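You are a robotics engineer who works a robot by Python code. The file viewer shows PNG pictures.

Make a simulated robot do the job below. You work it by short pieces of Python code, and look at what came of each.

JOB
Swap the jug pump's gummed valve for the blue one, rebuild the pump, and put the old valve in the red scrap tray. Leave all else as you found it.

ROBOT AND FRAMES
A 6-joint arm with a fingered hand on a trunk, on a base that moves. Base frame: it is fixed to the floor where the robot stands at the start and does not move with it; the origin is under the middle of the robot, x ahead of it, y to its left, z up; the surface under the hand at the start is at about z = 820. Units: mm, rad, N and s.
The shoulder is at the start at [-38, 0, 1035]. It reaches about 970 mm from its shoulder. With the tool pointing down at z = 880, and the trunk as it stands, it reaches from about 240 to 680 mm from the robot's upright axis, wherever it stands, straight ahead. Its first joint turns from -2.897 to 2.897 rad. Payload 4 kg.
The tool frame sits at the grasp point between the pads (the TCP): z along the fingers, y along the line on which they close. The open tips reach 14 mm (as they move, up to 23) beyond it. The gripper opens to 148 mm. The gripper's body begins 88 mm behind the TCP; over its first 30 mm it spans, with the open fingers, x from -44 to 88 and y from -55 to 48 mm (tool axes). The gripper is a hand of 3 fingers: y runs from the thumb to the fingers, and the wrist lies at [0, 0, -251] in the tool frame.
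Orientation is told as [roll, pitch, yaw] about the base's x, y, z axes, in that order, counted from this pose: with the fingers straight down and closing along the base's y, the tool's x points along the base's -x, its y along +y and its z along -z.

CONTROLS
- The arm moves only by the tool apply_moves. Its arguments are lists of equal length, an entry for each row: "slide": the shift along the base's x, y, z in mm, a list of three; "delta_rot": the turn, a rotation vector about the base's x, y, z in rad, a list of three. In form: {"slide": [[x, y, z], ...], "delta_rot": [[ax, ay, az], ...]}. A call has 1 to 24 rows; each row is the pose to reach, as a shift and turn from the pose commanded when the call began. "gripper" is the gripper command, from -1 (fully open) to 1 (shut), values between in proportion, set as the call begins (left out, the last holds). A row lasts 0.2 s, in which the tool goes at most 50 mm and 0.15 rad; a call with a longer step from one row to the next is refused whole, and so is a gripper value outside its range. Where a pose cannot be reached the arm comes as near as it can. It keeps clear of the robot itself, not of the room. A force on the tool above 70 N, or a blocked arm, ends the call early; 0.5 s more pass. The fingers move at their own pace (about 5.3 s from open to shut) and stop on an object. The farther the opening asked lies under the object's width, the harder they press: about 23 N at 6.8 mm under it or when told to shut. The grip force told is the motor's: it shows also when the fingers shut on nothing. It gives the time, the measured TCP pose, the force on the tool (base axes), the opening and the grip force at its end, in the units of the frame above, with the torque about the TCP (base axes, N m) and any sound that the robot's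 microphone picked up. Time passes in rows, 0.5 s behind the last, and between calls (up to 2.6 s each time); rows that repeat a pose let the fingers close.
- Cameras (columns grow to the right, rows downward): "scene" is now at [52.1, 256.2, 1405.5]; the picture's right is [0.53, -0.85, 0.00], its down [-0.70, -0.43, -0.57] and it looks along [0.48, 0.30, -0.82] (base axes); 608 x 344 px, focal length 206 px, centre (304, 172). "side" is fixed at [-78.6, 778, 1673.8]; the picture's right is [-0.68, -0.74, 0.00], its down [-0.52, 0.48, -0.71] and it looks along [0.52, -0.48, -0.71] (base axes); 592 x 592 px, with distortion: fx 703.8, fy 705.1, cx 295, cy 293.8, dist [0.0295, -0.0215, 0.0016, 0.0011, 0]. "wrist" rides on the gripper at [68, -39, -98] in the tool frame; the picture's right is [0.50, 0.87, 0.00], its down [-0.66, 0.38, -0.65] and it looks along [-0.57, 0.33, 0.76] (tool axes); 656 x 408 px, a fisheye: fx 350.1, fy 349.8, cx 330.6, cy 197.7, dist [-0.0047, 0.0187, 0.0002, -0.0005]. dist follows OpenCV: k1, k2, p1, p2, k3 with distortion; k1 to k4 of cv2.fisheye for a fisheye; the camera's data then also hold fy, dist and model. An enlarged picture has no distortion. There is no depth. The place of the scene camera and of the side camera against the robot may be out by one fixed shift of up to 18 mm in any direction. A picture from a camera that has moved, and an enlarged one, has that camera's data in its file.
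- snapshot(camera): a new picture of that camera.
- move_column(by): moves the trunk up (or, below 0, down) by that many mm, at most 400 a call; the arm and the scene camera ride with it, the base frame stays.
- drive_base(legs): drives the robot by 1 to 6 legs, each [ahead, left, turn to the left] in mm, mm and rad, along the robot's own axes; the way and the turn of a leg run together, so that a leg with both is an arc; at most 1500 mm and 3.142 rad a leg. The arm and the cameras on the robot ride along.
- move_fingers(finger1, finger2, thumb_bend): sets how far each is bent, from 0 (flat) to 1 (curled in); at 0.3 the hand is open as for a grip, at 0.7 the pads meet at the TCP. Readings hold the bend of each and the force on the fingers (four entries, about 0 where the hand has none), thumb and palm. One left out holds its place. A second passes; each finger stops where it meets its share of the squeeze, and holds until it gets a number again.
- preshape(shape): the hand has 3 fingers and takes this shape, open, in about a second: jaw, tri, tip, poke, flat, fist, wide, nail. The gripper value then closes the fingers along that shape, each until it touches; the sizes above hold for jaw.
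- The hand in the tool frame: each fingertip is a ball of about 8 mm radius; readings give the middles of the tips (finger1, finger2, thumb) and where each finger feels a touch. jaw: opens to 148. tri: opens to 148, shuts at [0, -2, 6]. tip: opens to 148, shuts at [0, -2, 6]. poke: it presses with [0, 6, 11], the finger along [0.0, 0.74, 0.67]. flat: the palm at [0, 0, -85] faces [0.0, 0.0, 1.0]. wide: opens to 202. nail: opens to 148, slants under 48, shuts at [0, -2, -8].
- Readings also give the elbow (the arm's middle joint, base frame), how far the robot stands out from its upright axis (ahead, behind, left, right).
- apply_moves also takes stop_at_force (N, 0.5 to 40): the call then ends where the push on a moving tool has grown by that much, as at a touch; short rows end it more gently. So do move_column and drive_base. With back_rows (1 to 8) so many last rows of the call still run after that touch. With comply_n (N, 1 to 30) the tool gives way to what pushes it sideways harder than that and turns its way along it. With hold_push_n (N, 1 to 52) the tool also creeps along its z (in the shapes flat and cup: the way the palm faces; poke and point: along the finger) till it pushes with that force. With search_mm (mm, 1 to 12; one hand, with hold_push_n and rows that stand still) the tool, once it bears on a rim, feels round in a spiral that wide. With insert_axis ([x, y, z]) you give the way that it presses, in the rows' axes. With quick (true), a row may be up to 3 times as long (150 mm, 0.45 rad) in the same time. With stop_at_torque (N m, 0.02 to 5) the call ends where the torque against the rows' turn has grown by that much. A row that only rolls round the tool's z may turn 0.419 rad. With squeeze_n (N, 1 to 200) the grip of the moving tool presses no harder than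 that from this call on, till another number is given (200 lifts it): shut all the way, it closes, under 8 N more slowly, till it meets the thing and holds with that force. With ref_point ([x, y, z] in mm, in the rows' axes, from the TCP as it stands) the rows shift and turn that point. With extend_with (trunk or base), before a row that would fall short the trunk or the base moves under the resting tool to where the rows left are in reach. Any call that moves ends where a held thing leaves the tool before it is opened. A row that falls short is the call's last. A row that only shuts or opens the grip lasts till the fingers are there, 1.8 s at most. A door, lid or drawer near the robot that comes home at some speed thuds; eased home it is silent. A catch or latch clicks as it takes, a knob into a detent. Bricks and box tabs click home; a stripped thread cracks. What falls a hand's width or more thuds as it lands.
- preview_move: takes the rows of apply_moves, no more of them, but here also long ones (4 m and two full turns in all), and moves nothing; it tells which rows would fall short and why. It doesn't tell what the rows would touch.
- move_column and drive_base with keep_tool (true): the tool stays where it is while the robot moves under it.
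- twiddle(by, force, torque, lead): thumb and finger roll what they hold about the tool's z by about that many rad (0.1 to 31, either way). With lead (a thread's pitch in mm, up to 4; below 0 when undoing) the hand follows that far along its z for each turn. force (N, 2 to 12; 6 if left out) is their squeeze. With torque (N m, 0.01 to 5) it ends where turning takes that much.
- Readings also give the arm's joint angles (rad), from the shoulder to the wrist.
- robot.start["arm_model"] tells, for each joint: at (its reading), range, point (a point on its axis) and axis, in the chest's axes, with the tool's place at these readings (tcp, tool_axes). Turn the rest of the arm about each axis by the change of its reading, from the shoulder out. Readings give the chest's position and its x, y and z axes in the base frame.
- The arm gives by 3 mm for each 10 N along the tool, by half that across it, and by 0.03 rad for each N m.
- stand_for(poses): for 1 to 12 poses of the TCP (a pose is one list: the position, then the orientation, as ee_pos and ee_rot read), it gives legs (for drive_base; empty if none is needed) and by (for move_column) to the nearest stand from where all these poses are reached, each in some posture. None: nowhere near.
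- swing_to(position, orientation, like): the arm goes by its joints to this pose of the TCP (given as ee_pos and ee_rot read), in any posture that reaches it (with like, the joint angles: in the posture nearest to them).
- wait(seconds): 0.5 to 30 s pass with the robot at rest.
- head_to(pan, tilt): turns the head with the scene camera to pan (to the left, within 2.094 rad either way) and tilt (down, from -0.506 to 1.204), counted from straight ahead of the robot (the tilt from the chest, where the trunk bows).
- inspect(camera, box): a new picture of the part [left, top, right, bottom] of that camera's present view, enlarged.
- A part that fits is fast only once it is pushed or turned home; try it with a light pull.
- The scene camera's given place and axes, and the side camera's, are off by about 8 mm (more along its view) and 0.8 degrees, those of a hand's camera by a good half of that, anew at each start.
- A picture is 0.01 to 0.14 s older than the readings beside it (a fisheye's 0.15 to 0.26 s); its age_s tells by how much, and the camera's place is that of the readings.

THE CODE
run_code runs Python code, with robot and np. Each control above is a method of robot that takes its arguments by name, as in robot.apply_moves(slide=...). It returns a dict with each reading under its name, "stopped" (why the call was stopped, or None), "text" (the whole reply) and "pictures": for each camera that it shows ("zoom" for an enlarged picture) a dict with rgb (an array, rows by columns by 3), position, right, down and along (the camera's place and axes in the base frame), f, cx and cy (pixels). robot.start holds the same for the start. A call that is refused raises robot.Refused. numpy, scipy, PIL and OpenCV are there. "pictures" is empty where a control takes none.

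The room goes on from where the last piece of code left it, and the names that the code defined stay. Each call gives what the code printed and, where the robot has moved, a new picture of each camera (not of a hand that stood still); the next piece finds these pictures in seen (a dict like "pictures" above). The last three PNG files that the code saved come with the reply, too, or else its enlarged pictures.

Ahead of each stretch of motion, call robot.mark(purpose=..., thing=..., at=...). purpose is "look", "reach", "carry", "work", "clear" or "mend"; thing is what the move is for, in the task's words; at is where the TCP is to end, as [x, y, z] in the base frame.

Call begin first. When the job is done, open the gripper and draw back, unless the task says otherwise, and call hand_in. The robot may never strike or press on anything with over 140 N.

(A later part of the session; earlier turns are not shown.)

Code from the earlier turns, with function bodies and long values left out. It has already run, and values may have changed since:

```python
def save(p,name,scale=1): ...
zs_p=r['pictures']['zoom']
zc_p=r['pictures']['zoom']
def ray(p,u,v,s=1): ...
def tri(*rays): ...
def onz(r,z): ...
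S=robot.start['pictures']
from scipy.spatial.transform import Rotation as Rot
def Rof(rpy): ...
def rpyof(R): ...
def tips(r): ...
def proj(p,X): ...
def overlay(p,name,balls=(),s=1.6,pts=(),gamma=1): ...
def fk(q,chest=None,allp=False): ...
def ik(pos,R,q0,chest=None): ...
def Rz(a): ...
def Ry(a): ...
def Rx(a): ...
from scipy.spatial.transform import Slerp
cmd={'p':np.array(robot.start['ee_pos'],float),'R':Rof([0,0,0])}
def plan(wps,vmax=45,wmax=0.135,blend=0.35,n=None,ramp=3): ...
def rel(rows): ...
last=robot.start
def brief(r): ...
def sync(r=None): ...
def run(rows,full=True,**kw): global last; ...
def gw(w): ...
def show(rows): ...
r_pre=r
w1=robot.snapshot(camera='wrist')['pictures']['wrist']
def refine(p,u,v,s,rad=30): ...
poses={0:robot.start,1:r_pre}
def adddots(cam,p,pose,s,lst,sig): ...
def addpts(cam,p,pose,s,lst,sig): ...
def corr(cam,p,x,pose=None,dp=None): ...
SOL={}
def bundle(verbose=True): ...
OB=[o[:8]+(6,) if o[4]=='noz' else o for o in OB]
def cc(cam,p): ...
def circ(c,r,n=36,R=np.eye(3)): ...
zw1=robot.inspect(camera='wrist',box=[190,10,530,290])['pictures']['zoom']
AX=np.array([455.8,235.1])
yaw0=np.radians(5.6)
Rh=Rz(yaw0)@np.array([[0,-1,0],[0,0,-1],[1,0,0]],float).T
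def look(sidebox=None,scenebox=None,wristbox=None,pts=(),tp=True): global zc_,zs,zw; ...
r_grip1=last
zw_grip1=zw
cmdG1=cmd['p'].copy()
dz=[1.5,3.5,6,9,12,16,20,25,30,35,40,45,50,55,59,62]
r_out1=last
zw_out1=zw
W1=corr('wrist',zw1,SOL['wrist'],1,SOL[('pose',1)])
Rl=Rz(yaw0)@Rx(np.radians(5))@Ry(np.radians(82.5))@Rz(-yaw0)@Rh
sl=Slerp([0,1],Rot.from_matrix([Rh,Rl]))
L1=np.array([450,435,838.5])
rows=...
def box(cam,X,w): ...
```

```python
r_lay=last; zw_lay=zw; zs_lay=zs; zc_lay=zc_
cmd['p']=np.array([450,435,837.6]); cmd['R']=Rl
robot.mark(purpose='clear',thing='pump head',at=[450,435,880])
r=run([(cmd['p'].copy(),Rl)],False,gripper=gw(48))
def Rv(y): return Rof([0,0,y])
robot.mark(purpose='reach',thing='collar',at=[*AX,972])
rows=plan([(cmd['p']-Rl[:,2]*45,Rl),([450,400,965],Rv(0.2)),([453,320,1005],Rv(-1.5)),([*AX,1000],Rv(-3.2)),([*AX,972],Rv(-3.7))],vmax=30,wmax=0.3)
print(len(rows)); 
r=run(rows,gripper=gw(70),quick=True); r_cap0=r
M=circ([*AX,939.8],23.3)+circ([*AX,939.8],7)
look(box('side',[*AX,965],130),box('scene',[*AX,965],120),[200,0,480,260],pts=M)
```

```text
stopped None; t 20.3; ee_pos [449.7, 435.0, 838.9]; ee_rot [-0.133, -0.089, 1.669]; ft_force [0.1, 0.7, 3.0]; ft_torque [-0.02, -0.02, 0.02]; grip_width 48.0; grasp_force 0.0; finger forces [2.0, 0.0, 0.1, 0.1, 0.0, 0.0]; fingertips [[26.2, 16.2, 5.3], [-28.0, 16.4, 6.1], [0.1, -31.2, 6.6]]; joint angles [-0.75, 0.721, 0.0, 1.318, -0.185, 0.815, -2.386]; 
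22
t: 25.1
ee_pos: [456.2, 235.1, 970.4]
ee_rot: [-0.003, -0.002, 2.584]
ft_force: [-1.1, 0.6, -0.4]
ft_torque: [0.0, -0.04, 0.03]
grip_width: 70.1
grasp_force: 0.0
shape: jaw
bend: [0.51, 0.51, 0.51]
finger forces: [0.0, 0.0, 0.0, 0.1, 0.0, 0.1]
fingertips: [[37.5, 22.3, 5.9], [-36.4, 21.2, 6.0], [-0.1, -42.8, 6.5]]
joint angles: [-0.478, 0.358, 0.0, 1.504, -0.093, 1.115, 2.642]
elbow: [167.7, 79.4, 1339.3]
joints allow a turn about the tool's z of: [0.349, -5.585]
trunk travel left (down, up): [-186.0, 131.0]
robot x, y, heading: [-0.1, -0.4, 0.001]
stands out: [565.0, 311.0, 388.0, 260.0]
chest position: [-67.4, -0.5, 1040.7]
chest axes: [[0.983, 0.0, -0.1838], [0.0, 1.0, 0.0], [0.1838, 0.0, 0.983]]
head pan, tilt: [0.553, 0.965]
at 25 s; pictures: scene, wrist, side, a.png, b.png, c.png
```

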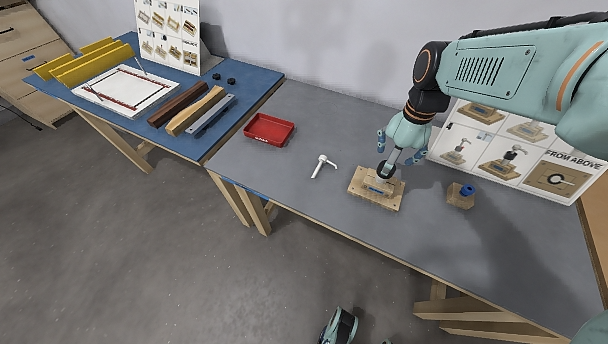

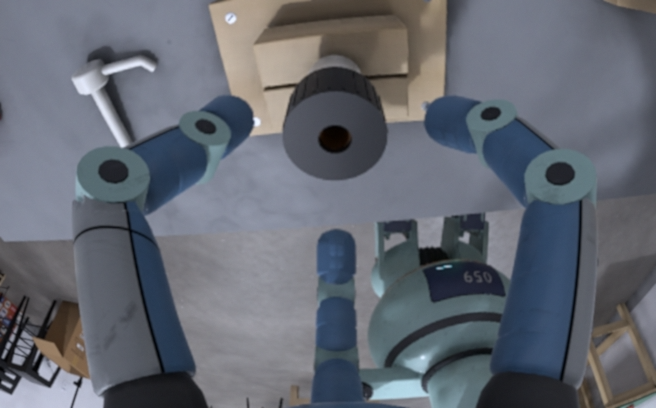

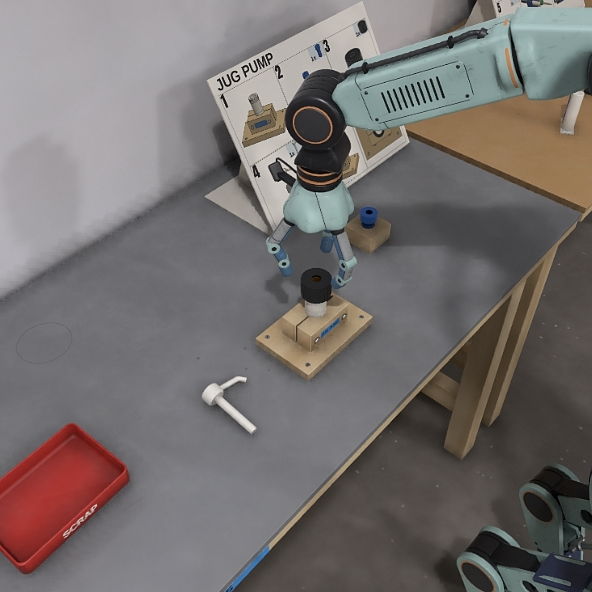

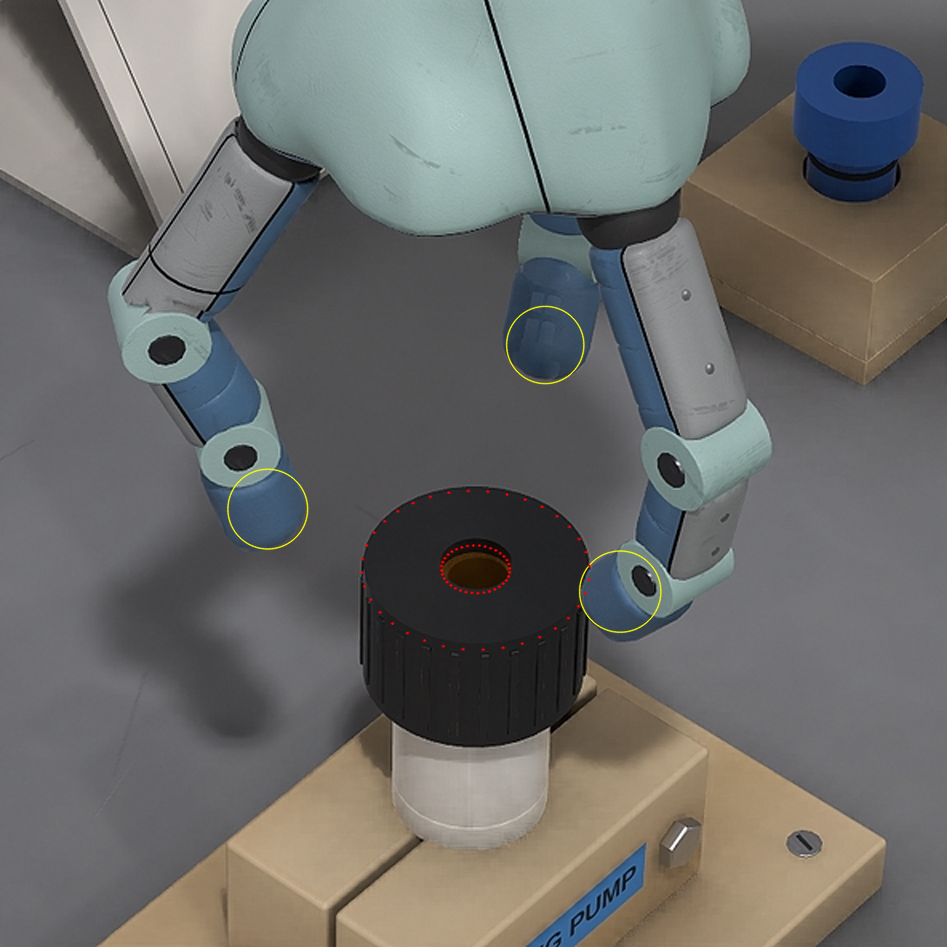

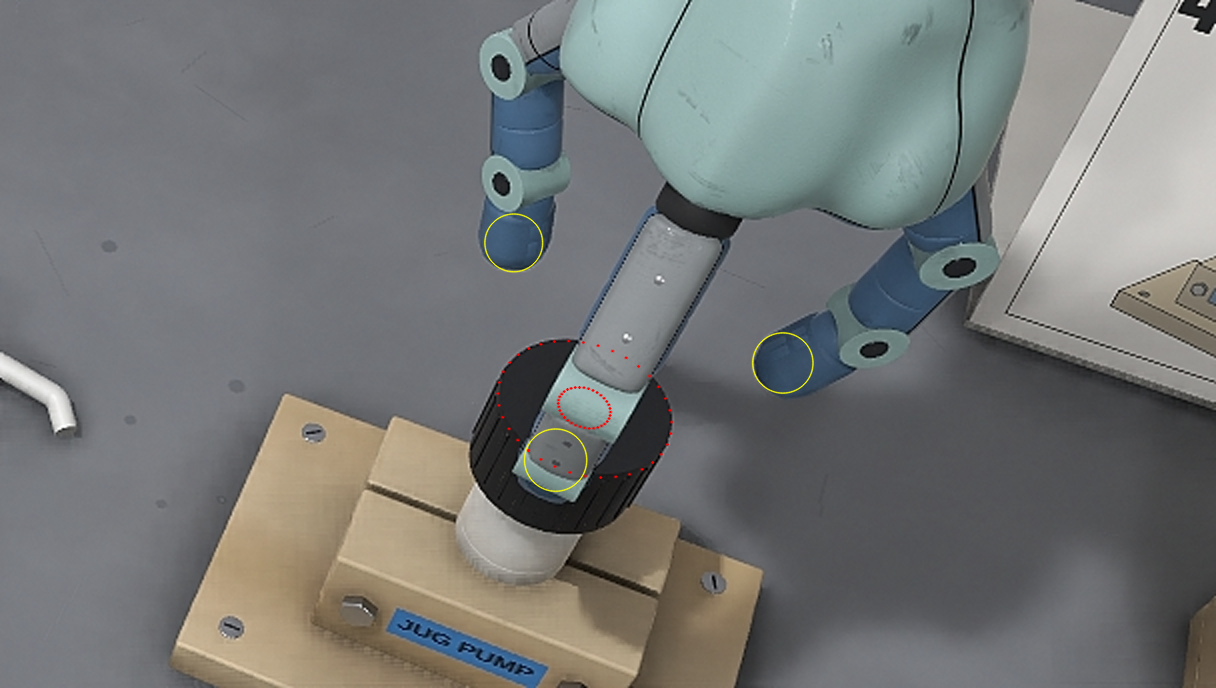

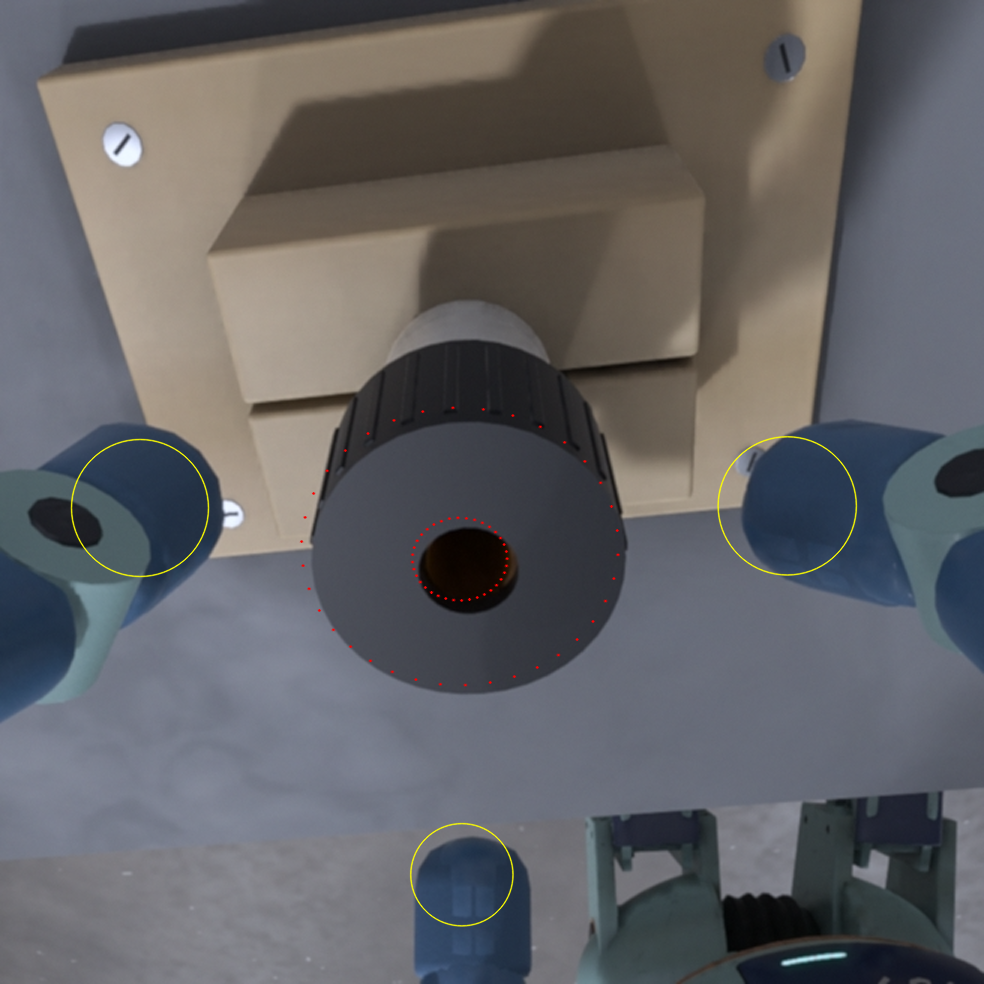

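```python
Ps=[];As=[]
for r_,p in ((robot.start,S['wrist']),(r_pre,w1),(r_grip1,zw_grip1),(r_out1,zw_out1),(r_lay,zw_lay),(r_cap0,zw)):
    R=Rof(r_['ee_rot']); Ps.append(R.T@(p['position']-np.array(r_['ee_pos']))); As.append(R.T@np.array([p['right'],p['down'],p['along']]).T); print(Ps[-1].round(1),As[-1][:,2].round(4))
WP=np.mean(Ps,0); U,_,V=np.linalg.svd(np.mean(As,0)); WA=U@V
def wfix(p,r_):
    q=dict(p); R=Rof(r_['ee_rot']); q['position']=np.array(r_['ee_pos'])+R@WP; q['right'],q['down'],q['along']=(R@WA).T; return q
poses[2]=r_cap0; zs2,zc2,zw2=zs,zc_,zw; w2=seen['wrist']
adddots('side',zs2,2,1.6,[('th','mt',166,349),('th','dt',240,457),('f2','m',672,469),('f2','d',644,580)],1.2)
adddots('scene',zc2,2,2,[('th','mt',501,66),('th','dt',501,184),('f1','m',959,266),('f1','d',874,349)],1.2)
adddots('wrist',w2,2,2,[('th','mt',226,343),('th','dt',410,253),('f1','m',1121,346),('f1','d',981,226)],1.2)
addpts('wrist',zw2,2,1.5,[('A',122,144),('D',785,58),('B',231,514),('cap',469,569)],1.5)
addpts('side',zs2,2,1.6,[('cap',476,564),('C',805,844)],1.5)
cache={}
OB2=[]
for o in OB:
    if o[0]=='wrist':
        if id(o[1]) not in cache: cache[id(o[1])]=wfix(o[1],poses[o[2]])
        o=(o[0],cache[id(o[1])])+o[2:]
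    if o[4]=='head' and o[0]=='side': o=o[:6]+(230,)+o[7:]
    OB2.append(o)
OB=OB2
import inspect as _i
consts=list(bundle.__code__.co_consts)
def patch(code):
    cs=[]
    for c in code.co_consts:
        if isinstance(c,tuple) and c==(.4,.4,.4,.0015,.0015,.0015): c=(.8,.8,.8,.002,.002,.002)
        elif hasattr(c,'co_consts'): c=patch(c)
        cs.append(c)
    return code.replace(co_consts=tuple(cs))
bundle.__code__=patch(bundle.__code__)
bundle()
```

```text
[ 67.4 -40.5 -99.1] [-0.5663  0.3262  0.7569]
[ 67.7 -40.3 -97.9] [-0.565   0.3284  0.7569]
[ 68.3 -39.9 -98.7] [-0.5664  0.3301  0.7551]
[ 68.1 -40.5 -99.4] [-0.5683  0.3264  0.7553]
[ 66.6 -37.8 -98.4] [-0.5645  0.3265  0.7581]
[ 68.2 -38.  -99.8] [-0.5659  0.3283  0.7563]
rms 0.8353991309329117
side [10.3846 -3.4177  8.5893 -0.0072 -0.0038  0.0002] [2.5 2.  3.5]
scene [ 1.91    7.9589 -4.1974  0.0003 -0.0094 -0.0052] [1.5 1.6 1.8]
wrist [-1.9551  0.0375 -1.3617 -0.0048 -0.0039 -0.0034] [0.3 0.5 0.7]
('pose', 0) [ 0.6286 -0.2557 -0.8027 -0.0001 -0.0014 -0.0011] [0.7 0.8 0.7]
('pose', 1) [-0.517   0.7198  0.3935  0.0005 -0.0001 -0.0034] [0.7 0.6 0.7]
('pose', 2) [-0.0631 -0.3278  0.3632  0.0015  0.0026  0.002 ] [0.6 0.6 0.6]
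w [8.8 8.3] [0.2 0.2]
(0, 'm') [ 66.6 -47.5] [0.2 0.8]
(0, 'd') [ 78.2 -15.5] [0.3 0.8]
(0, 'mt') [ 66.3 -47.2] [0.3 0.8]
(0, 'dt') [ 78.6 -16.3] [0.4 0.8]
(1, 'mt') [ 63.2 -45.4] [0.3 0.8]
(1, 'dt') [ 48.1 -15.5] [0.3 0.8]
(1, 'd') [ 55.1 -11.4] [0.2 0.8]
(1, 'm') [ 61.7 -44.7] [0.2 0.8]
A [491.3 305.4 834.3] [0.8 0.9 0.9]
B [407.2 297.  834.1] [0.7 0.8 0.9]
C [420.1 165.9 834.3] [0.7 0.6 0.9]
D [502.7 174.1 834.5] [0.8 0.7 0.9]
head [454.9 236.1 985.9] [0.7 0.7 0.8]
cap [455.4 235.6 940.3] [0.6 0.6 0.8]
noz [460.4 177.8 966.2] [1.5 1.1 1.5]
blue [559.9   4.1 879. ] [1.1 0.8 1.2]
k1 [587.2  36.5 850.1] [1.4 1.1 1.6]
k2 [527.2  30.8 851. ] [1.2 1.  1.5]
k3 [533.9 -29.3 850. ] [1.3 1.2 1.6]
k2b [527.5  30.5 816.7] [1.3 1.  1.6]
(2, 'mt') [ 63.7 -45.6] [0.3 0.8]
(2, 'dt') [ 49.6 -15.3] [0.3 0.8]
(2, 'm') [ 62.3 -44.8] [0.2 0.8]
(2, 'd') [ 56.7 -11.4] [0.2 0.8]
big side 0 head [-0.6  2.2]
big wrist 1 D [3.7 0.6]
big wrist 1 cap [-1.4 -4.9]
big wrist 2 B [2.1 1.7]
big side 2 cap [-0.5  2.3]
at 25 s; pictures: none, as the robot has not moved
```

```python
AX=np.array([455.4,235.6]); cmd['p']=cmd['p']+[0.65,-0.8,0]
def cc(cam,p,r_=None): return corr(cam,wfix(p,r_ or last) if cam=='wrist' else p,SOL[cam])
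robot.mark(purpose='reach',thing='collar',at=[*AX,931])
r=run(plan([([*AX,931],Rv(-3.7))],vmax=14),False,gripper=gw(62))
r=run([(cmd['p'].copy(),cmd['R'])],gripper=1,squeeze_n=200)
r_capgrip=r
robot.mark(purpose='work',thing='collar',at=[*AX,931.4])
yaw=-3.7
r=run([(np.array([*AX,931+3*a/6.283]),Rv(yaw+a)) for a in (0.05,0.13,0.25,0.4,0.55,0.65)],stop_at_torque=2.5)
look(box('side',[*AX,930],100),None,[200,40,480,300])
```

```text
stopped None; t 26.4; ee_pos [454.1, 235.3, 932.7]; ee_rot [0.001, -0.001, 2.586]; ft_force [-0.1, 0.6, 0.5]; ft_torque [-0.02, -0.03, 0.02]; grip_width 62.0; grasp_force 0.1; finger forces [0.0, 0.0, 0.0, 0.0, 0.0, 0.0]; fingertips [[34.5, 18.5, 5.8], [-34.4, 18.3, 4.7], [-0.1, -38.7, 6.5]]; joint angles [-0.476, 0.398, 0.0, 1.562, -0.098, 1.019, 2.648]; 
t: 28.2
ee_pos: [454.5, 235.3, 932.5]
ee_rot: [0.001, 0.0, 2.585]
ft_force: [0.7, -0.5, -0.5]
mean force: [0.34, -0.14, 0.21]
ft_torque: [-0.02, -0.03, -0.07]
grip_width: 40.9
grasp_force: 23.2
shape: jaw
bend: [0.6, 0.6, 0.59]
finger forces: [20.2, 19.2, 0.0, 0.1, 20.6, 0.0]
fingertips: [[24.4, 14.1, 5.2], [-23.8, 12.6, 4.8], [-0.3, -27.3, 5.4]]
touch: [[20.4, 10.7, 4.6], [-18.8, 10.9, 3.9], [-1.1, -23.0, 4.7]]
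joint angles: [-0.476, 0.398, 0.0, 1.562, -0.099, 1.018, 2.649]
elbow: [179.7, 82.6, 1328.6]
joints allow a turn about the tool's z of: [0.349, -5.585]
trunk travel left (down, up): [-186.0, 131.0]
robot x, y, heading: [-0.1, -0.4, 0.001]
stands out: [563.0, 311.0, 388.0, 260.0]
chest position: [-67.3, -0.5, 1040.7]
chest axes: [[0.9829, 0.0, -0.1839], [0.0, 1.0, 0.0], [0.1839, 0.0, 0.9829]]
head pan, tilt: [0.553, 0.965]
t: 29.8
ee_pos: [454.4, 235.5, 932.6]
ee_rot: [0.004, 0.004, -3.048]
ft_force: [-2.7, -1.8, 0.2]
ft_torque: [-0.04, -0.01, -0.05]
grip_width: 41.3
grasp_force: 23.3
shape: jaw
bend: [0.6, 0.6, 0.59]
finger forces: [20.4, 21.0, 0.0, 0.1, 20.0, 0.0]
fingertips: [[24.4, 14.1, 5.2], [-23.8, 12.6, 4.8], [-0.3, -27.3, 5.4]]
touch: [[20.2, 12.2, 4.7], [-19.2, 10.6, 4.6], [-0.7, -22.1, 4.5]]
joint angles: [-0.48, 0.4, 0.0, 1.56, -0.106, 1.019, 2.007]
elbow: [179.7, 82.6, 1328.6]
joints allow a turn about the tool's z of: [0.873, -4.887]
trunk travel left (down, up): [-186.0, 131.0]
robot x, y, heading: [-0.1, -0.4, 0.001]
stands out: [545.0, 311.0, 387.0, 260.0]
chest position: [-67.7, -0.7, 1040.7]
chest axes: [[0.983, 0.0, -0.1835], [0.0, 1.0, 0.0002], [0.1835, -0.0002, 0.983]]
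head pan, tilt: [0.553, 0.965]
at 30 s; pictures: scene, wrist, side, a.png, c.png
```

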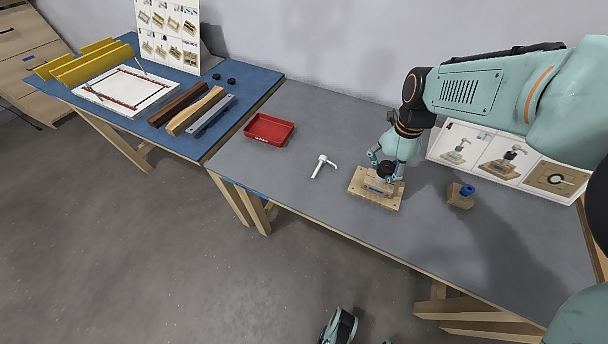

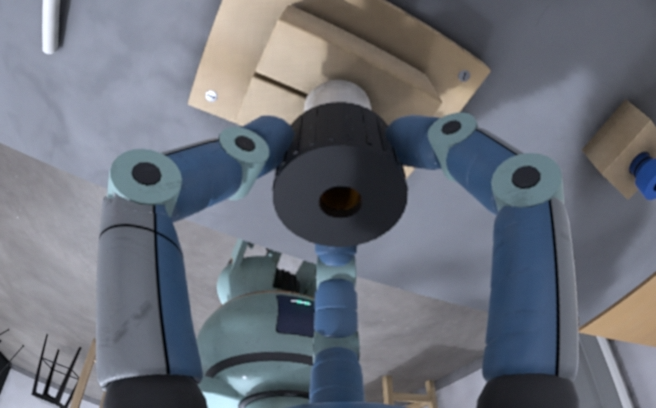

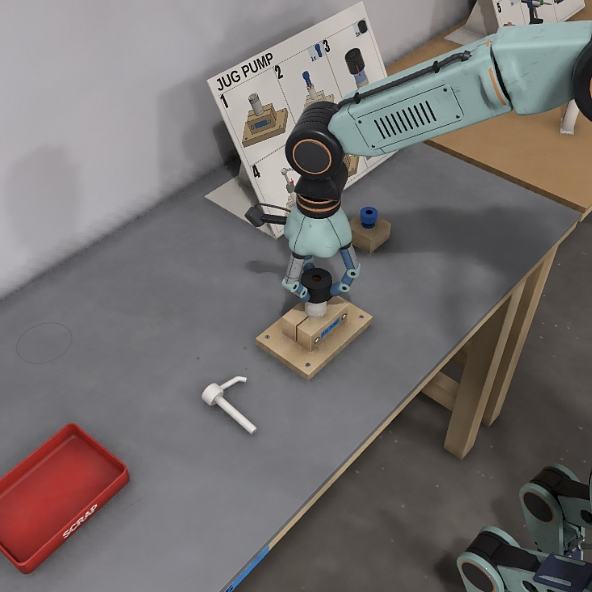

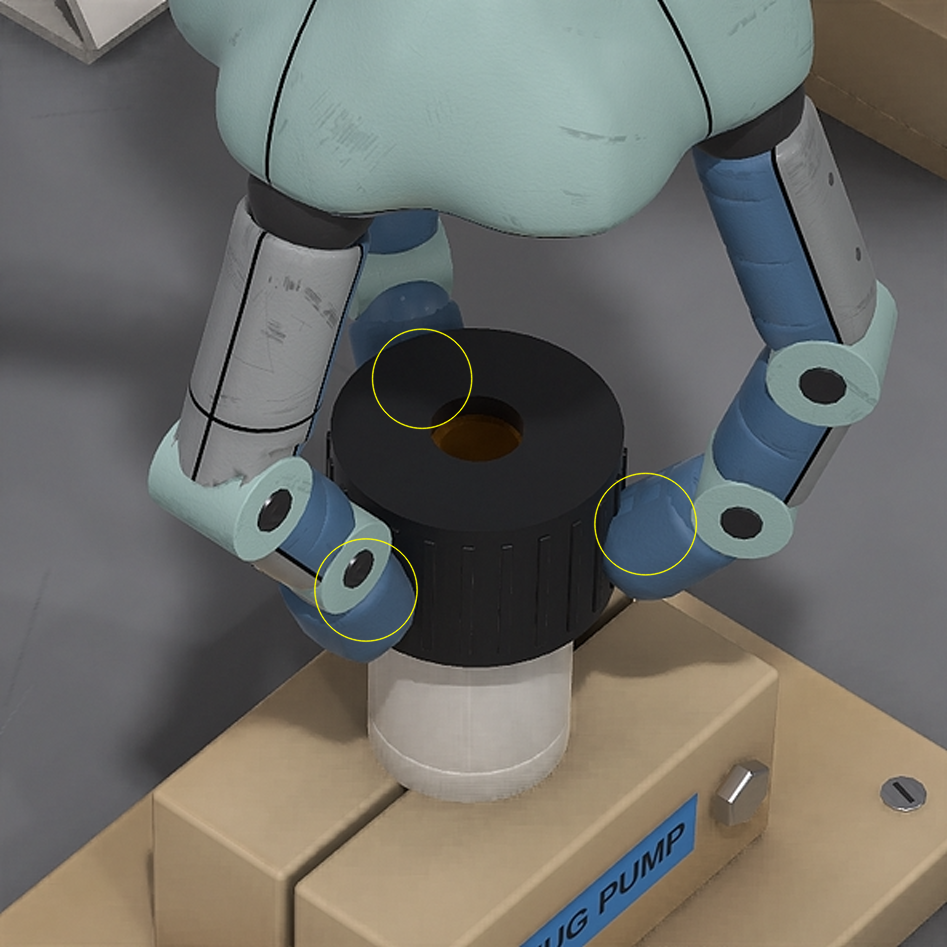

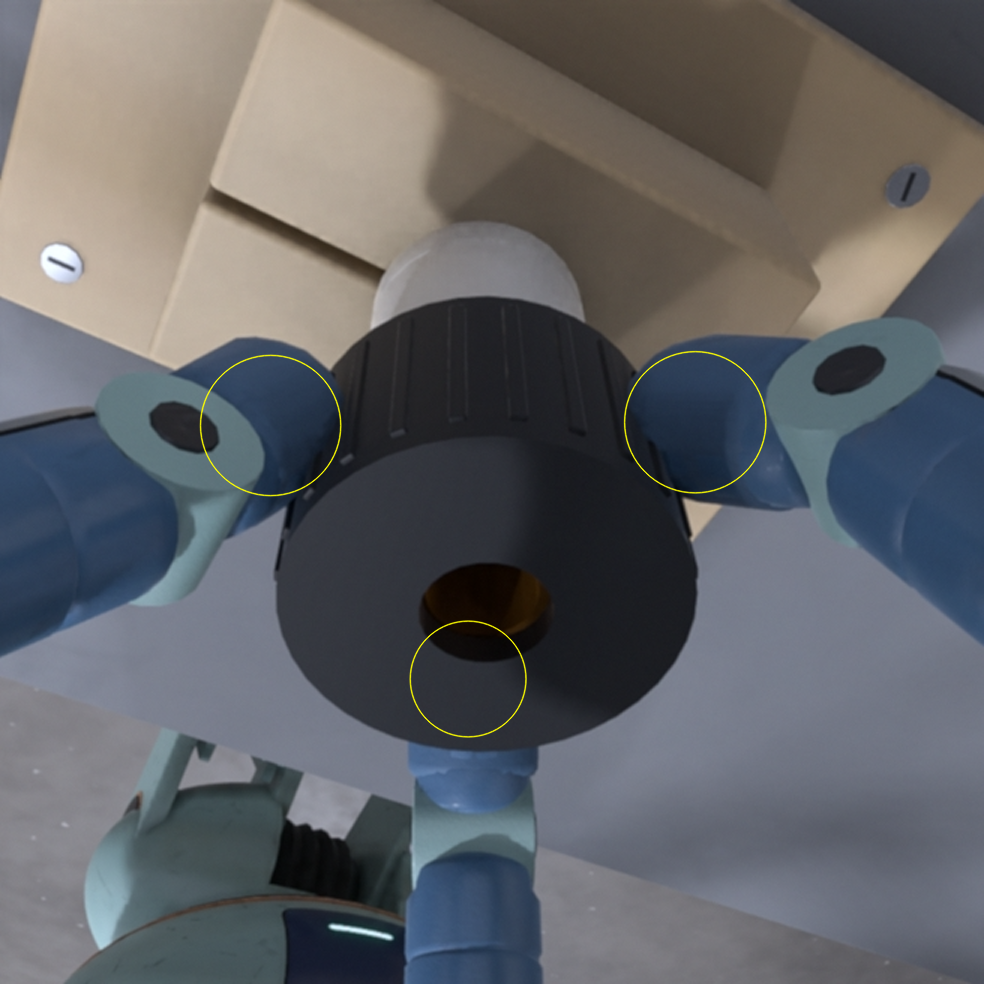

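```python
zs_c1=zs; zw_c1=zw
robot.mark(purpose='work',thing='collar',at=[*AX,935.3])
A=np.r_[0.85,np.linspace(1.2,5.3,12),5.5]
rows=[(np.array([*AX,931+3.5*a/6.283+min(1.2,(a-0.65)*0.8)]),Rv(yaw+a)) for a in A]
try: r=run(rows)
except robot.Refused as e: print('refused',e)
look(box('side',[*AX,930],100),None,[200,40,480,300],tp=False)
```

```text
t: 32.9
ee_pos: [455.7, 236.6, 932.8]
ee_rot: [0.001, 0.002, 1.803]
ft_force: [-1.2, -0.7, -3.7]
ft_torque: [0.01, 0.0, -0.05]
grip_width: 41.4
grasp_force: 22.7
shape: jaw
bend: [0.6, 0.6, 0.59]
finger forces: [23.2, 20.1, 0.0, 0.1, 19.0, 0.0]
fingertips: [[24.4, 14.1, 5.2], [-22.7, 14.3, 5.0], [-0.3, -27.3, 5.4]]
touch: [[20.8, 10.5, 4.7], [-19.4, 12.4, 5.3], [-1.0, -22.4, 4.3]]
joint angles: [-0.478, 0.398, 0.0, 1.555, -0.099, 1.028, -2.85]
elbow: [179.7, 82.6, 1328.6]
joints allow a turn about the tool's z of: [5.76, -0.175]
trunk travel left (down, up): [-186.0, 131.0]
robot x, y, heading: [-0.1, -0.4, 0.001]
stands out: [533.0, 311.0, 388.0, 260.0]
chest position: [-67.4, -0.4, 1040.8]
chest axes: [[0.983, 0.0, -0.1838], [0.0, 1.0, -0.0001], [0.1838, 0.0001, 0.983]]
head pan, tilt: [0.553, 0.965]
at 33 s; pictures: scene, wrist, side, a.png, c.png
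```

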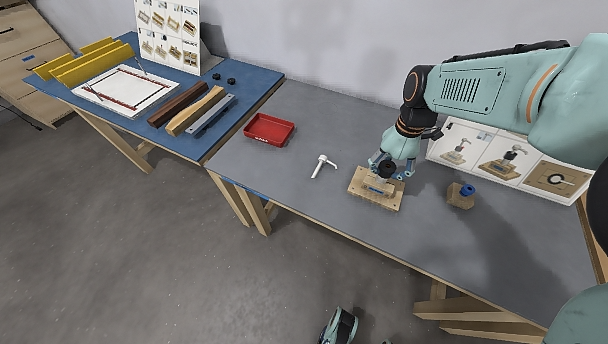

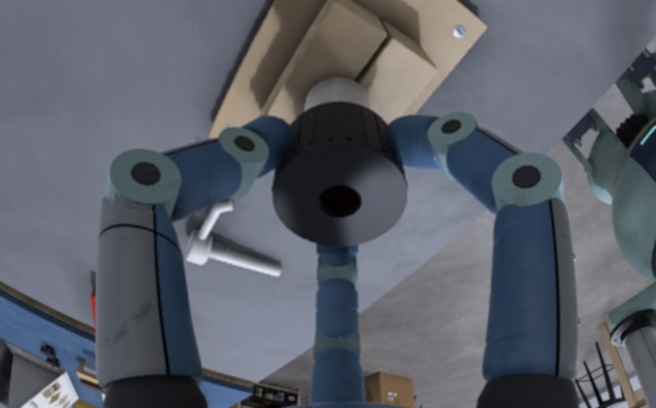

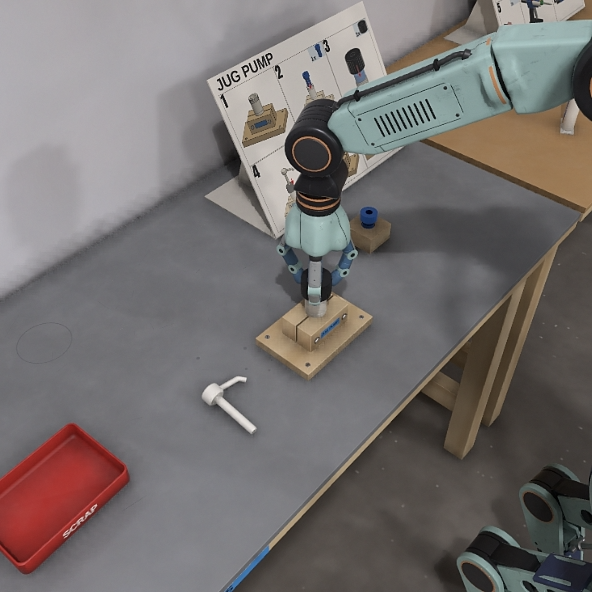

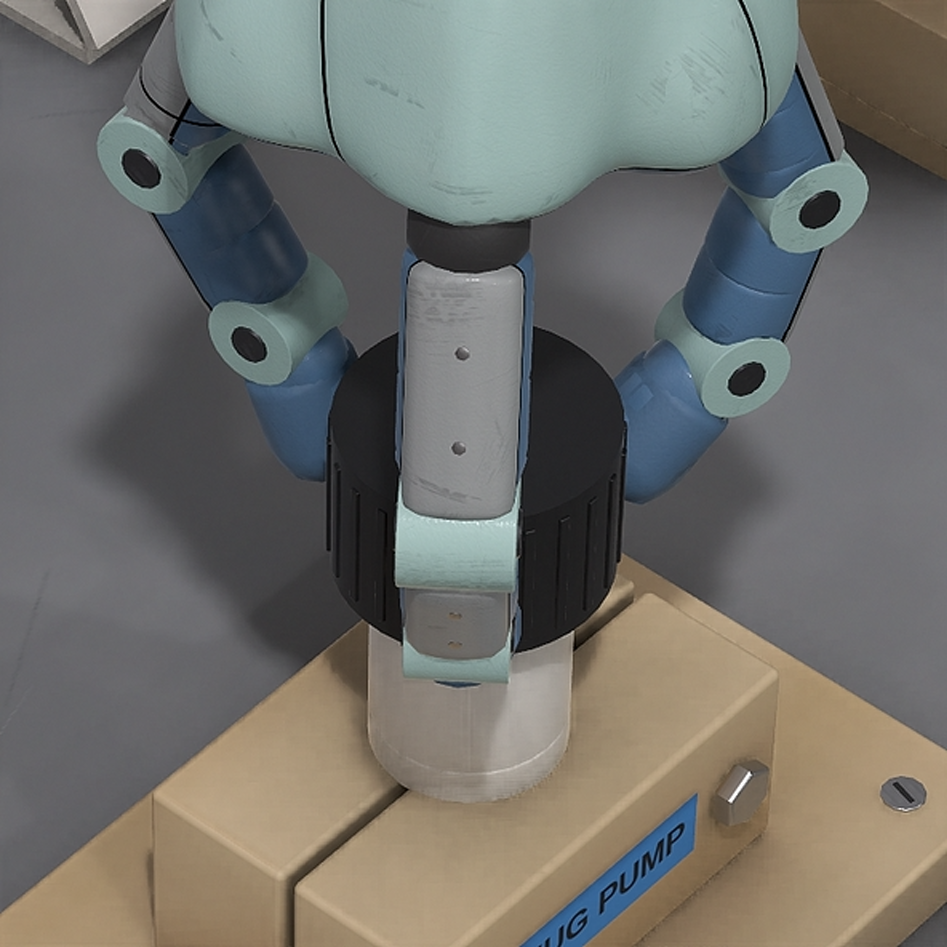

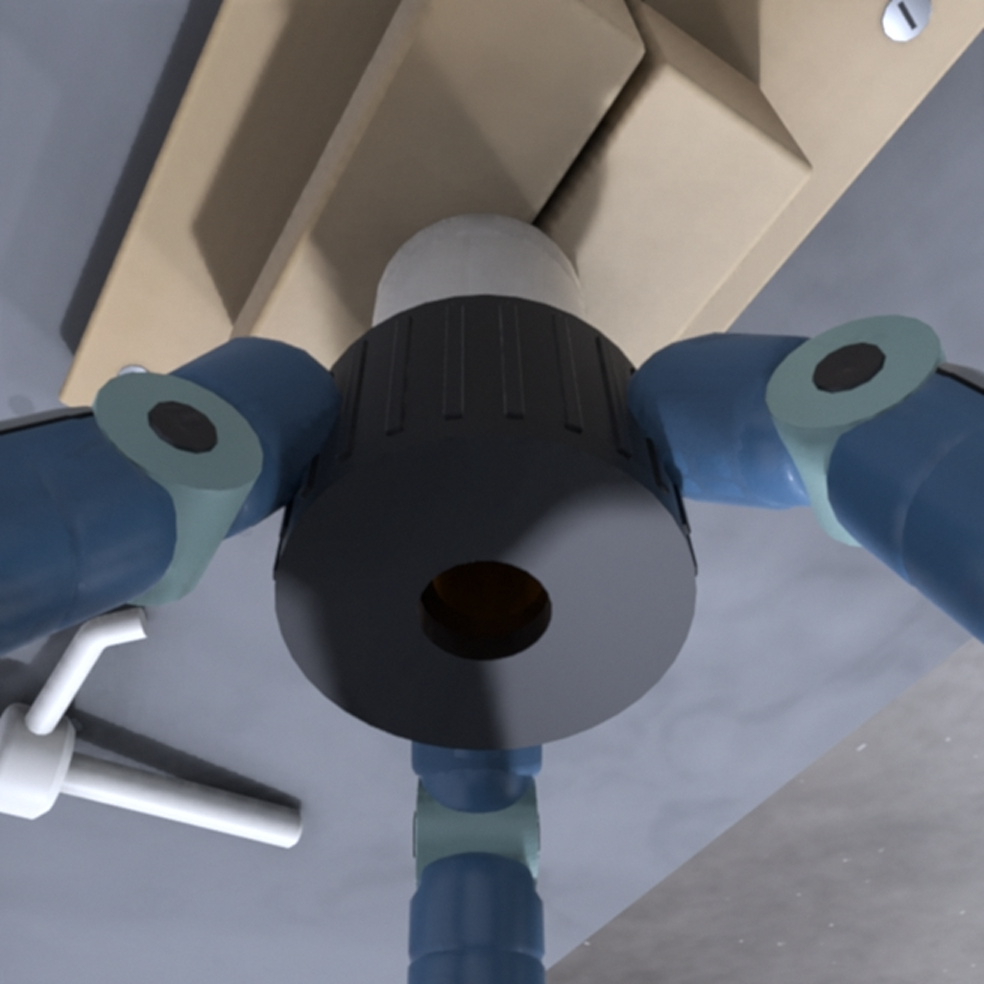

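```python
def turnrows(y0,y1,z0,z1,step=0.38,xy=None):
    xy=AX if xy is None else xy
    n=int(np.ceil(abs(y1-y0)/step))+1; w=np.ones(n); w[0]=w[-1]=0.5; u=np.cumsum(w)/w.sum()
    return [(np.array([*xy,z0+(z1-z0)*t]),Rv(y0+(y1-y0)*t)) for t in u]
def hold(n=1): return [(cmd['p'].copy(),cmd['R'])]*n
robot.mark(purpose='work',thing='collar',at=[*AX,936.5])
r=run([(np.array([*AX,933.7]),cmd['R'])]*2,False,gripper=gw(58))
r=run(turnrows(1.8,-3.7,933.7,933.7),False)
r=run(hold(),False,gripper=1)
r=run(turnrows(-3.7,-1.0,935.3,936.6))
look(box('side',[*AX,930],100),None,None,tp=False)
```

```text
stopped None; t 33.7; ee_pos [455.1, 237.8, 933.6]; ee_rot [0.001, 0.001, 1.8]; ft_force [-0.1, -0.1, -0.1]; ft_torque [-0.01, 0.04, 0.01]; grip_width 54.9; grasp_force 0.0; finger forces [0.0, 0.1, 0.0, 0.0, 0.1, 0.0]; fingertips [[29.8, 17.2, 6.1], [-28.5, 17.3, 6.7], [0.1, -33.8, 5.1]]; joint angles [-0.478, 0.398, 0.0, 1.555, -0.099, 1.026, -2.848]; 
stopped None; t 37.5; ee_pos [454.7, 236.7, 933.6]; ee_rot [0.0, 0.001, 2.584]; ft_force [0.2, 0.2, 0.2]; ft_torque [0.0, 0.01, 0.0]; grip_width 59.6; grasp_force 0.0; finger forces [0.0, 0.0, 0.0, 0.1, 0.0, 0.0]; fingertips [[31.4, 19.6, 5.9], [-32.1, 18.8, 5.8], [0.2, -37.3, 4.4]]; joint angles [-0.476, 0.396, 0.0, 1.555, -0.099, 1.026, 2.649]; 
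stopped None; t 38.9; ee_pos [455.3, 234.7, 933.9]; ee_rot [0.0, 0.001, 2.584]; ft_force [-0.4, 0.0, 0.6]; ft_torque [-0.02, 0.0, 0.02]; grip_width 42.4; grasp_force 23.1; finger forces [19.1, 19.4, 0.1, 0.1, 19.4, 0.0]; fingertips [[23.5, 13.4, 4.6], [-23.7, 14.4, 4.8], [0.4, -26.6, 5.4]]; joint angles [-0.476, 0.398, 0.0, 1.557, -0.098, 1.025, 2.648]; 
t: 41.1
ee_pos: [455.4, 235.8, 934.9]
ee_rot: [-0.001, -0.002, -1.0]
ft_force: [-1.9, 0.3, -0.9]
ft_torque: [0.0, 0.0, -0.04]
grip_width: 42.4
grasp_force: 22.4
shape: jaw
bend: [0.6, 0.6, 0.59]
finger forces: [19.0, 19.6, 0.0, 0.0, 19.9, 0.0]
fingertips: [[22.9, 13.5, 5.0], [-23.7, 14.4, 4.8], [0.4, -26.6, 5.4]]
touch: [[19.5, 11.9, 4.9], [-19.9, 11.5, 4.9], [0.9, -21.5, 5.0]]
joint angles: [-0.478, 0.394, 0.0, 1.559, -0.101, 1.026, -0.047]
elbow: [179.1, 81.4, 1331.5]
joints allow a turn about the tool's z of: [2.967, -2.967]
trunk travel left (down, up): [-186.0, 131.0]
robot x, y, heading: [-0.1, -0.4, 0.001]
stands out: [519.0, 311.0, 388.0, 260.0]
chest position: [-67.3, -0.5, 1040.8]
chest axes: [[0.983, -0.0001, -0.1838], [0.0001, 1.0, -0.0001], [0.1838, 0.0, 0.983]]
head pan, tilt: [0.553, 0.965]
at 41 s; pictures: scene, wrist, side, a.png
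```

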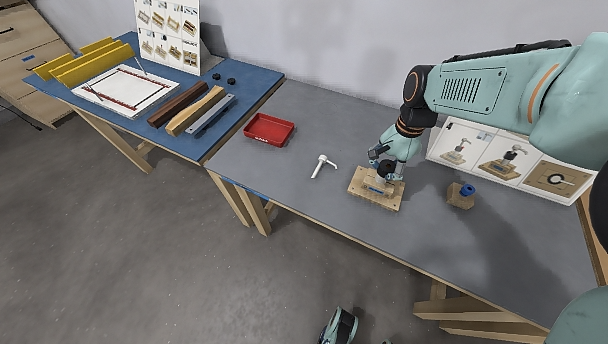

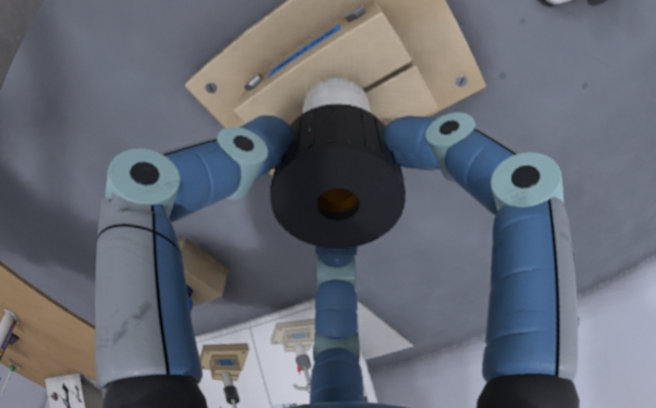

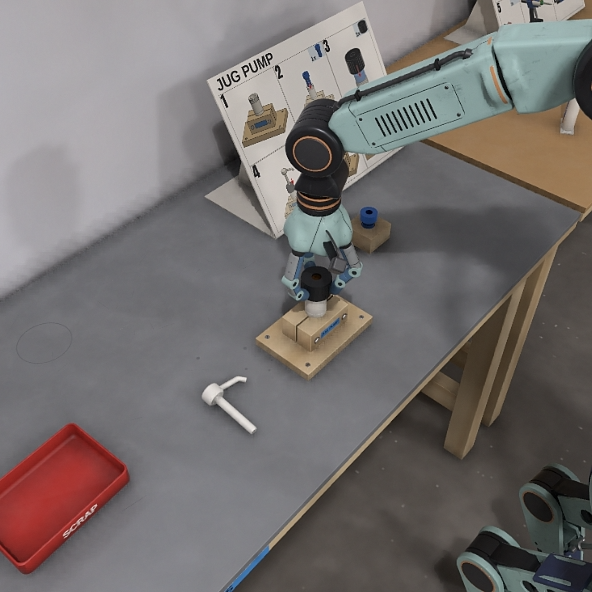

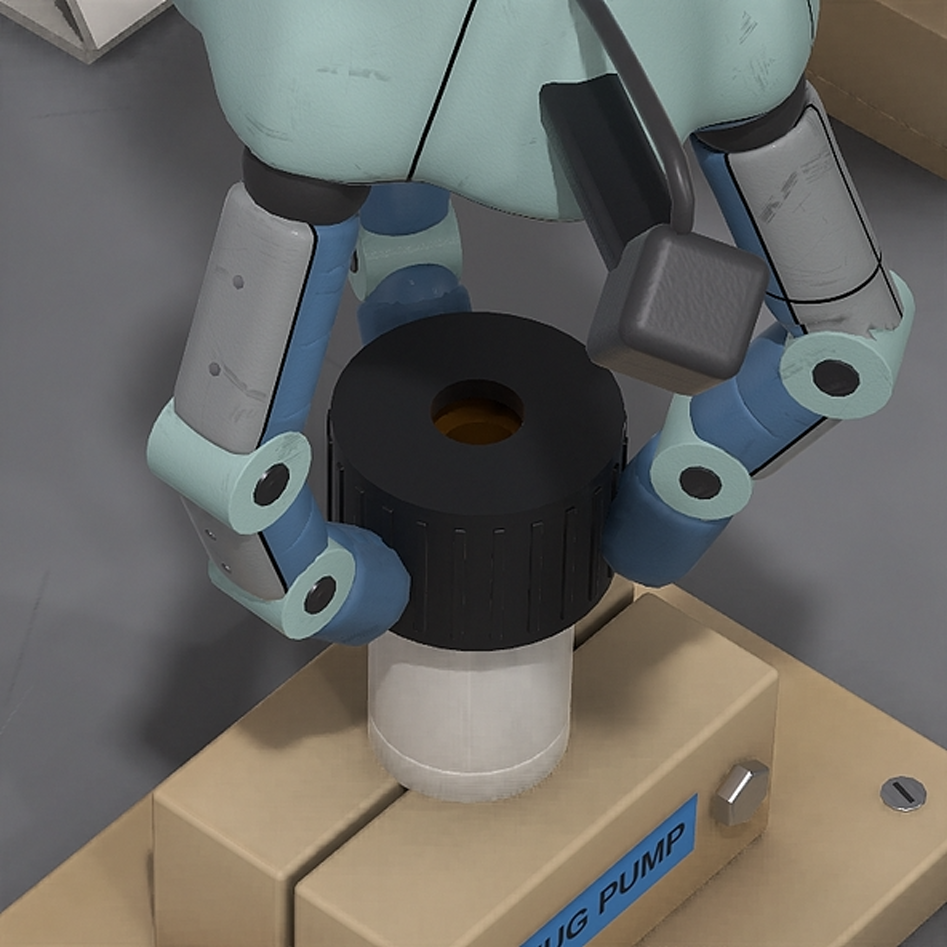

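```python
robot.mark(purpose='work',thing='collar',at=[*AX,939])
r=run(turnrows(-1.0,1.8,937.2,939))
look(box('side',[*AX,930],100),None,None,tp=False)
```

```text
t: 43.3
ee_pos: [455.2, 236.1, 935.8]
ee_rot: [0.004, 0.003, 1.799]
ft_force: [-2.6, -2.4, -7.5]
ft_torque: [0.01, 0.03, -0.02]
grip_width: 42.3
grasp_force: 23.1
shape: jaw
bend: [0.6, 0.6, 0.59]
finger forces: [20.0, 20.0, 0.1, 0.1, 16.7, 0.0]
fingertips: [[22.9, 13.5, 5.0], [-23.7, 15.2, 4.7], [0.4, -26.6, 5.4]]
touch: [[19.4, 12.0, 4.7], [-19.7, 12.4, 4.6], [1.0, -21.9, 5.8]]
joint angles: [-0.478, 0.396, 0.0, 1.548, -0.101, 1.04, -2.848]
elbow: [180.6, 85.5, 1331.5]
joints allow a turn about the tool's z of: [5.76, -0.175]
trunk travel left (down, up): [-186.0, 131.0]
robot x, y, heading: [-0.1, -0.4, 0.001]
stands out: [533.0, 311.0, 388.0, 260.0]
chest position: [-67.3, -0.5, 1040.7]
chest axes: [[0.983, 0.0001, -0.1839], [-0.0001, 1.0, 0.0], [0.1839, 0.0, 0.983]]
head pan, tilt: [0.553, 0.965]
at 43 s; pictures: scene, wrist, side, a.png
```

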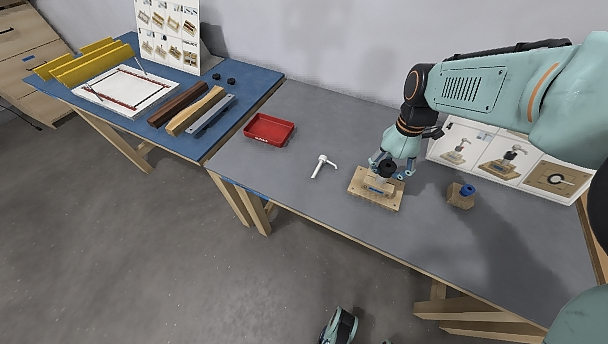

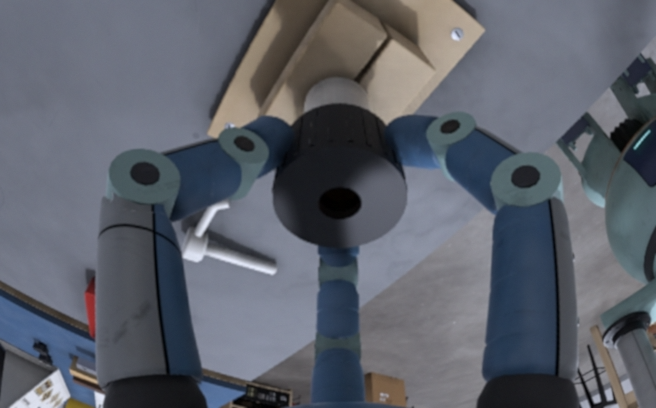

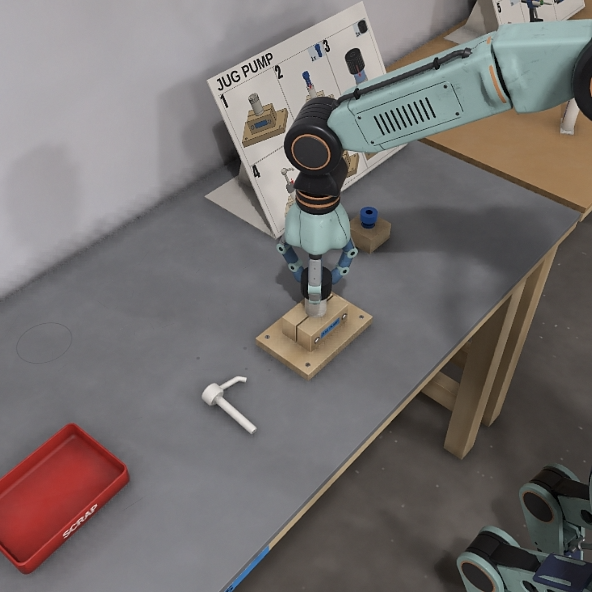

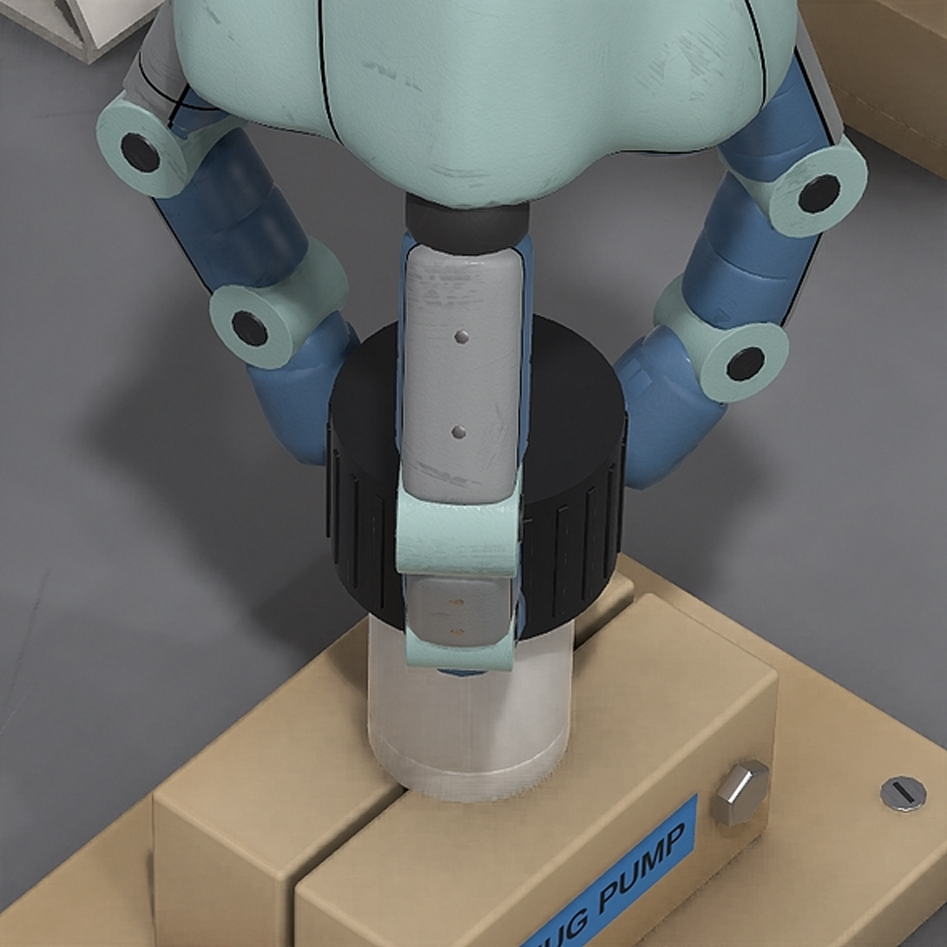

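```python
robot.mark(purpose='work',thing='collar',at=[*AX,941.5])
r=run([(np.array([*AX,936.3]),cmd['R'])]*2,False,gripper=gw(58))
r=run(turnrows(1.8,-3.7,936.3,936.3),False)
r=run(hold(),False,gripper=1)
r=run(turnrows(-3.7,-1.3,938.6,940.2)); ycap=-1.3
if r['ft_force'][2]<-3.5:
    r=run(turnrows(-1.3,1.8,940.2,941.7)); ycap=1.8
look(box('side',[*AX,930],100),None,None,tp=False)
```

```text
stopped None; t 44.1; ee_pos [456.8, 236.9, 936.4]; ee_rot [-0.001, 0.004, 1.799]; ft_force [0.1, -0.4, -1.3]; ft_torque [0.03, -0.01, 0.03]; grip_width 53.9; grasp_force 0.1; finger forces [0.0, 0.1, 0.0, 0.1, 0.0, 0.0]; fingertips [[29.6, 17.4, 5.8], [-29.4, 18.2, 6.7], [0.2, -34.8, 4.7]]; joint angles [-0.478, 0.398, 0.0, 1.545, -0.101, 1.037, -2.847]; 
stopped None; t 47.8; ee_pos [454.3, 236.2, 936.4]; ee_rot [-0.002, 0.0, 2.578]; ft_force [-0.1, 0.0, 0.9]; ft_torque [0.01, 0.0, 0.02]; grip_width 58.0; grasp_force 0.0; finger forces [0.0, 0.1, 0.0, 0.0, 0.0, 0.0]; fingertips [[31.9, 17.7, 5.5], [-32.2, 17.9, 5.6], [-0.3, -36.0, 6.0]]; joint angles [-0.476, 0.393, 0.0, 1.557, -0.096, 1.03, 2.653]; 
stopped None; t 49.2; ee_pos [454.6, 235.3, 934.8]; ee_rot [-0.001, -0.001, 2.58]; ft_force [0.7, 0.0, -0.3]; ft_torque [0.01, 0.0, -0.04]; grip_width 41.1; grasp_force 22.3; finger forces [19.8, 19.9, 0.0, 0.0, 20.5, 0.0]; fingertips [[24.6, 14.3, 4.7], [-23.4, 13.1, 5.0], [-0.3, -27.2, 4.8]]; joint angles [-0.476, 0.394, 0.0, 1.555, -0.096, 1.03, 2.651]; 
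Traceback (most recent call last):
  File "code22", line 5, in <module>
    r=run(turnrows(-3.7,-1.3,938.6,940.2)); ycap=-1.3
  File "code7", line 39, in run
    part=rows[i:i+24]; r=robot.apply_moves(**rel(part),**kw); last=r; log.append(r)
                         ~~~~~~~~~~~~~~~~~^^^^^^^^^^^^^^^^^^
Refused: row 1 steps farther than a row can; nothing moved
at 49 s; pictures: scene, wrist, side
```

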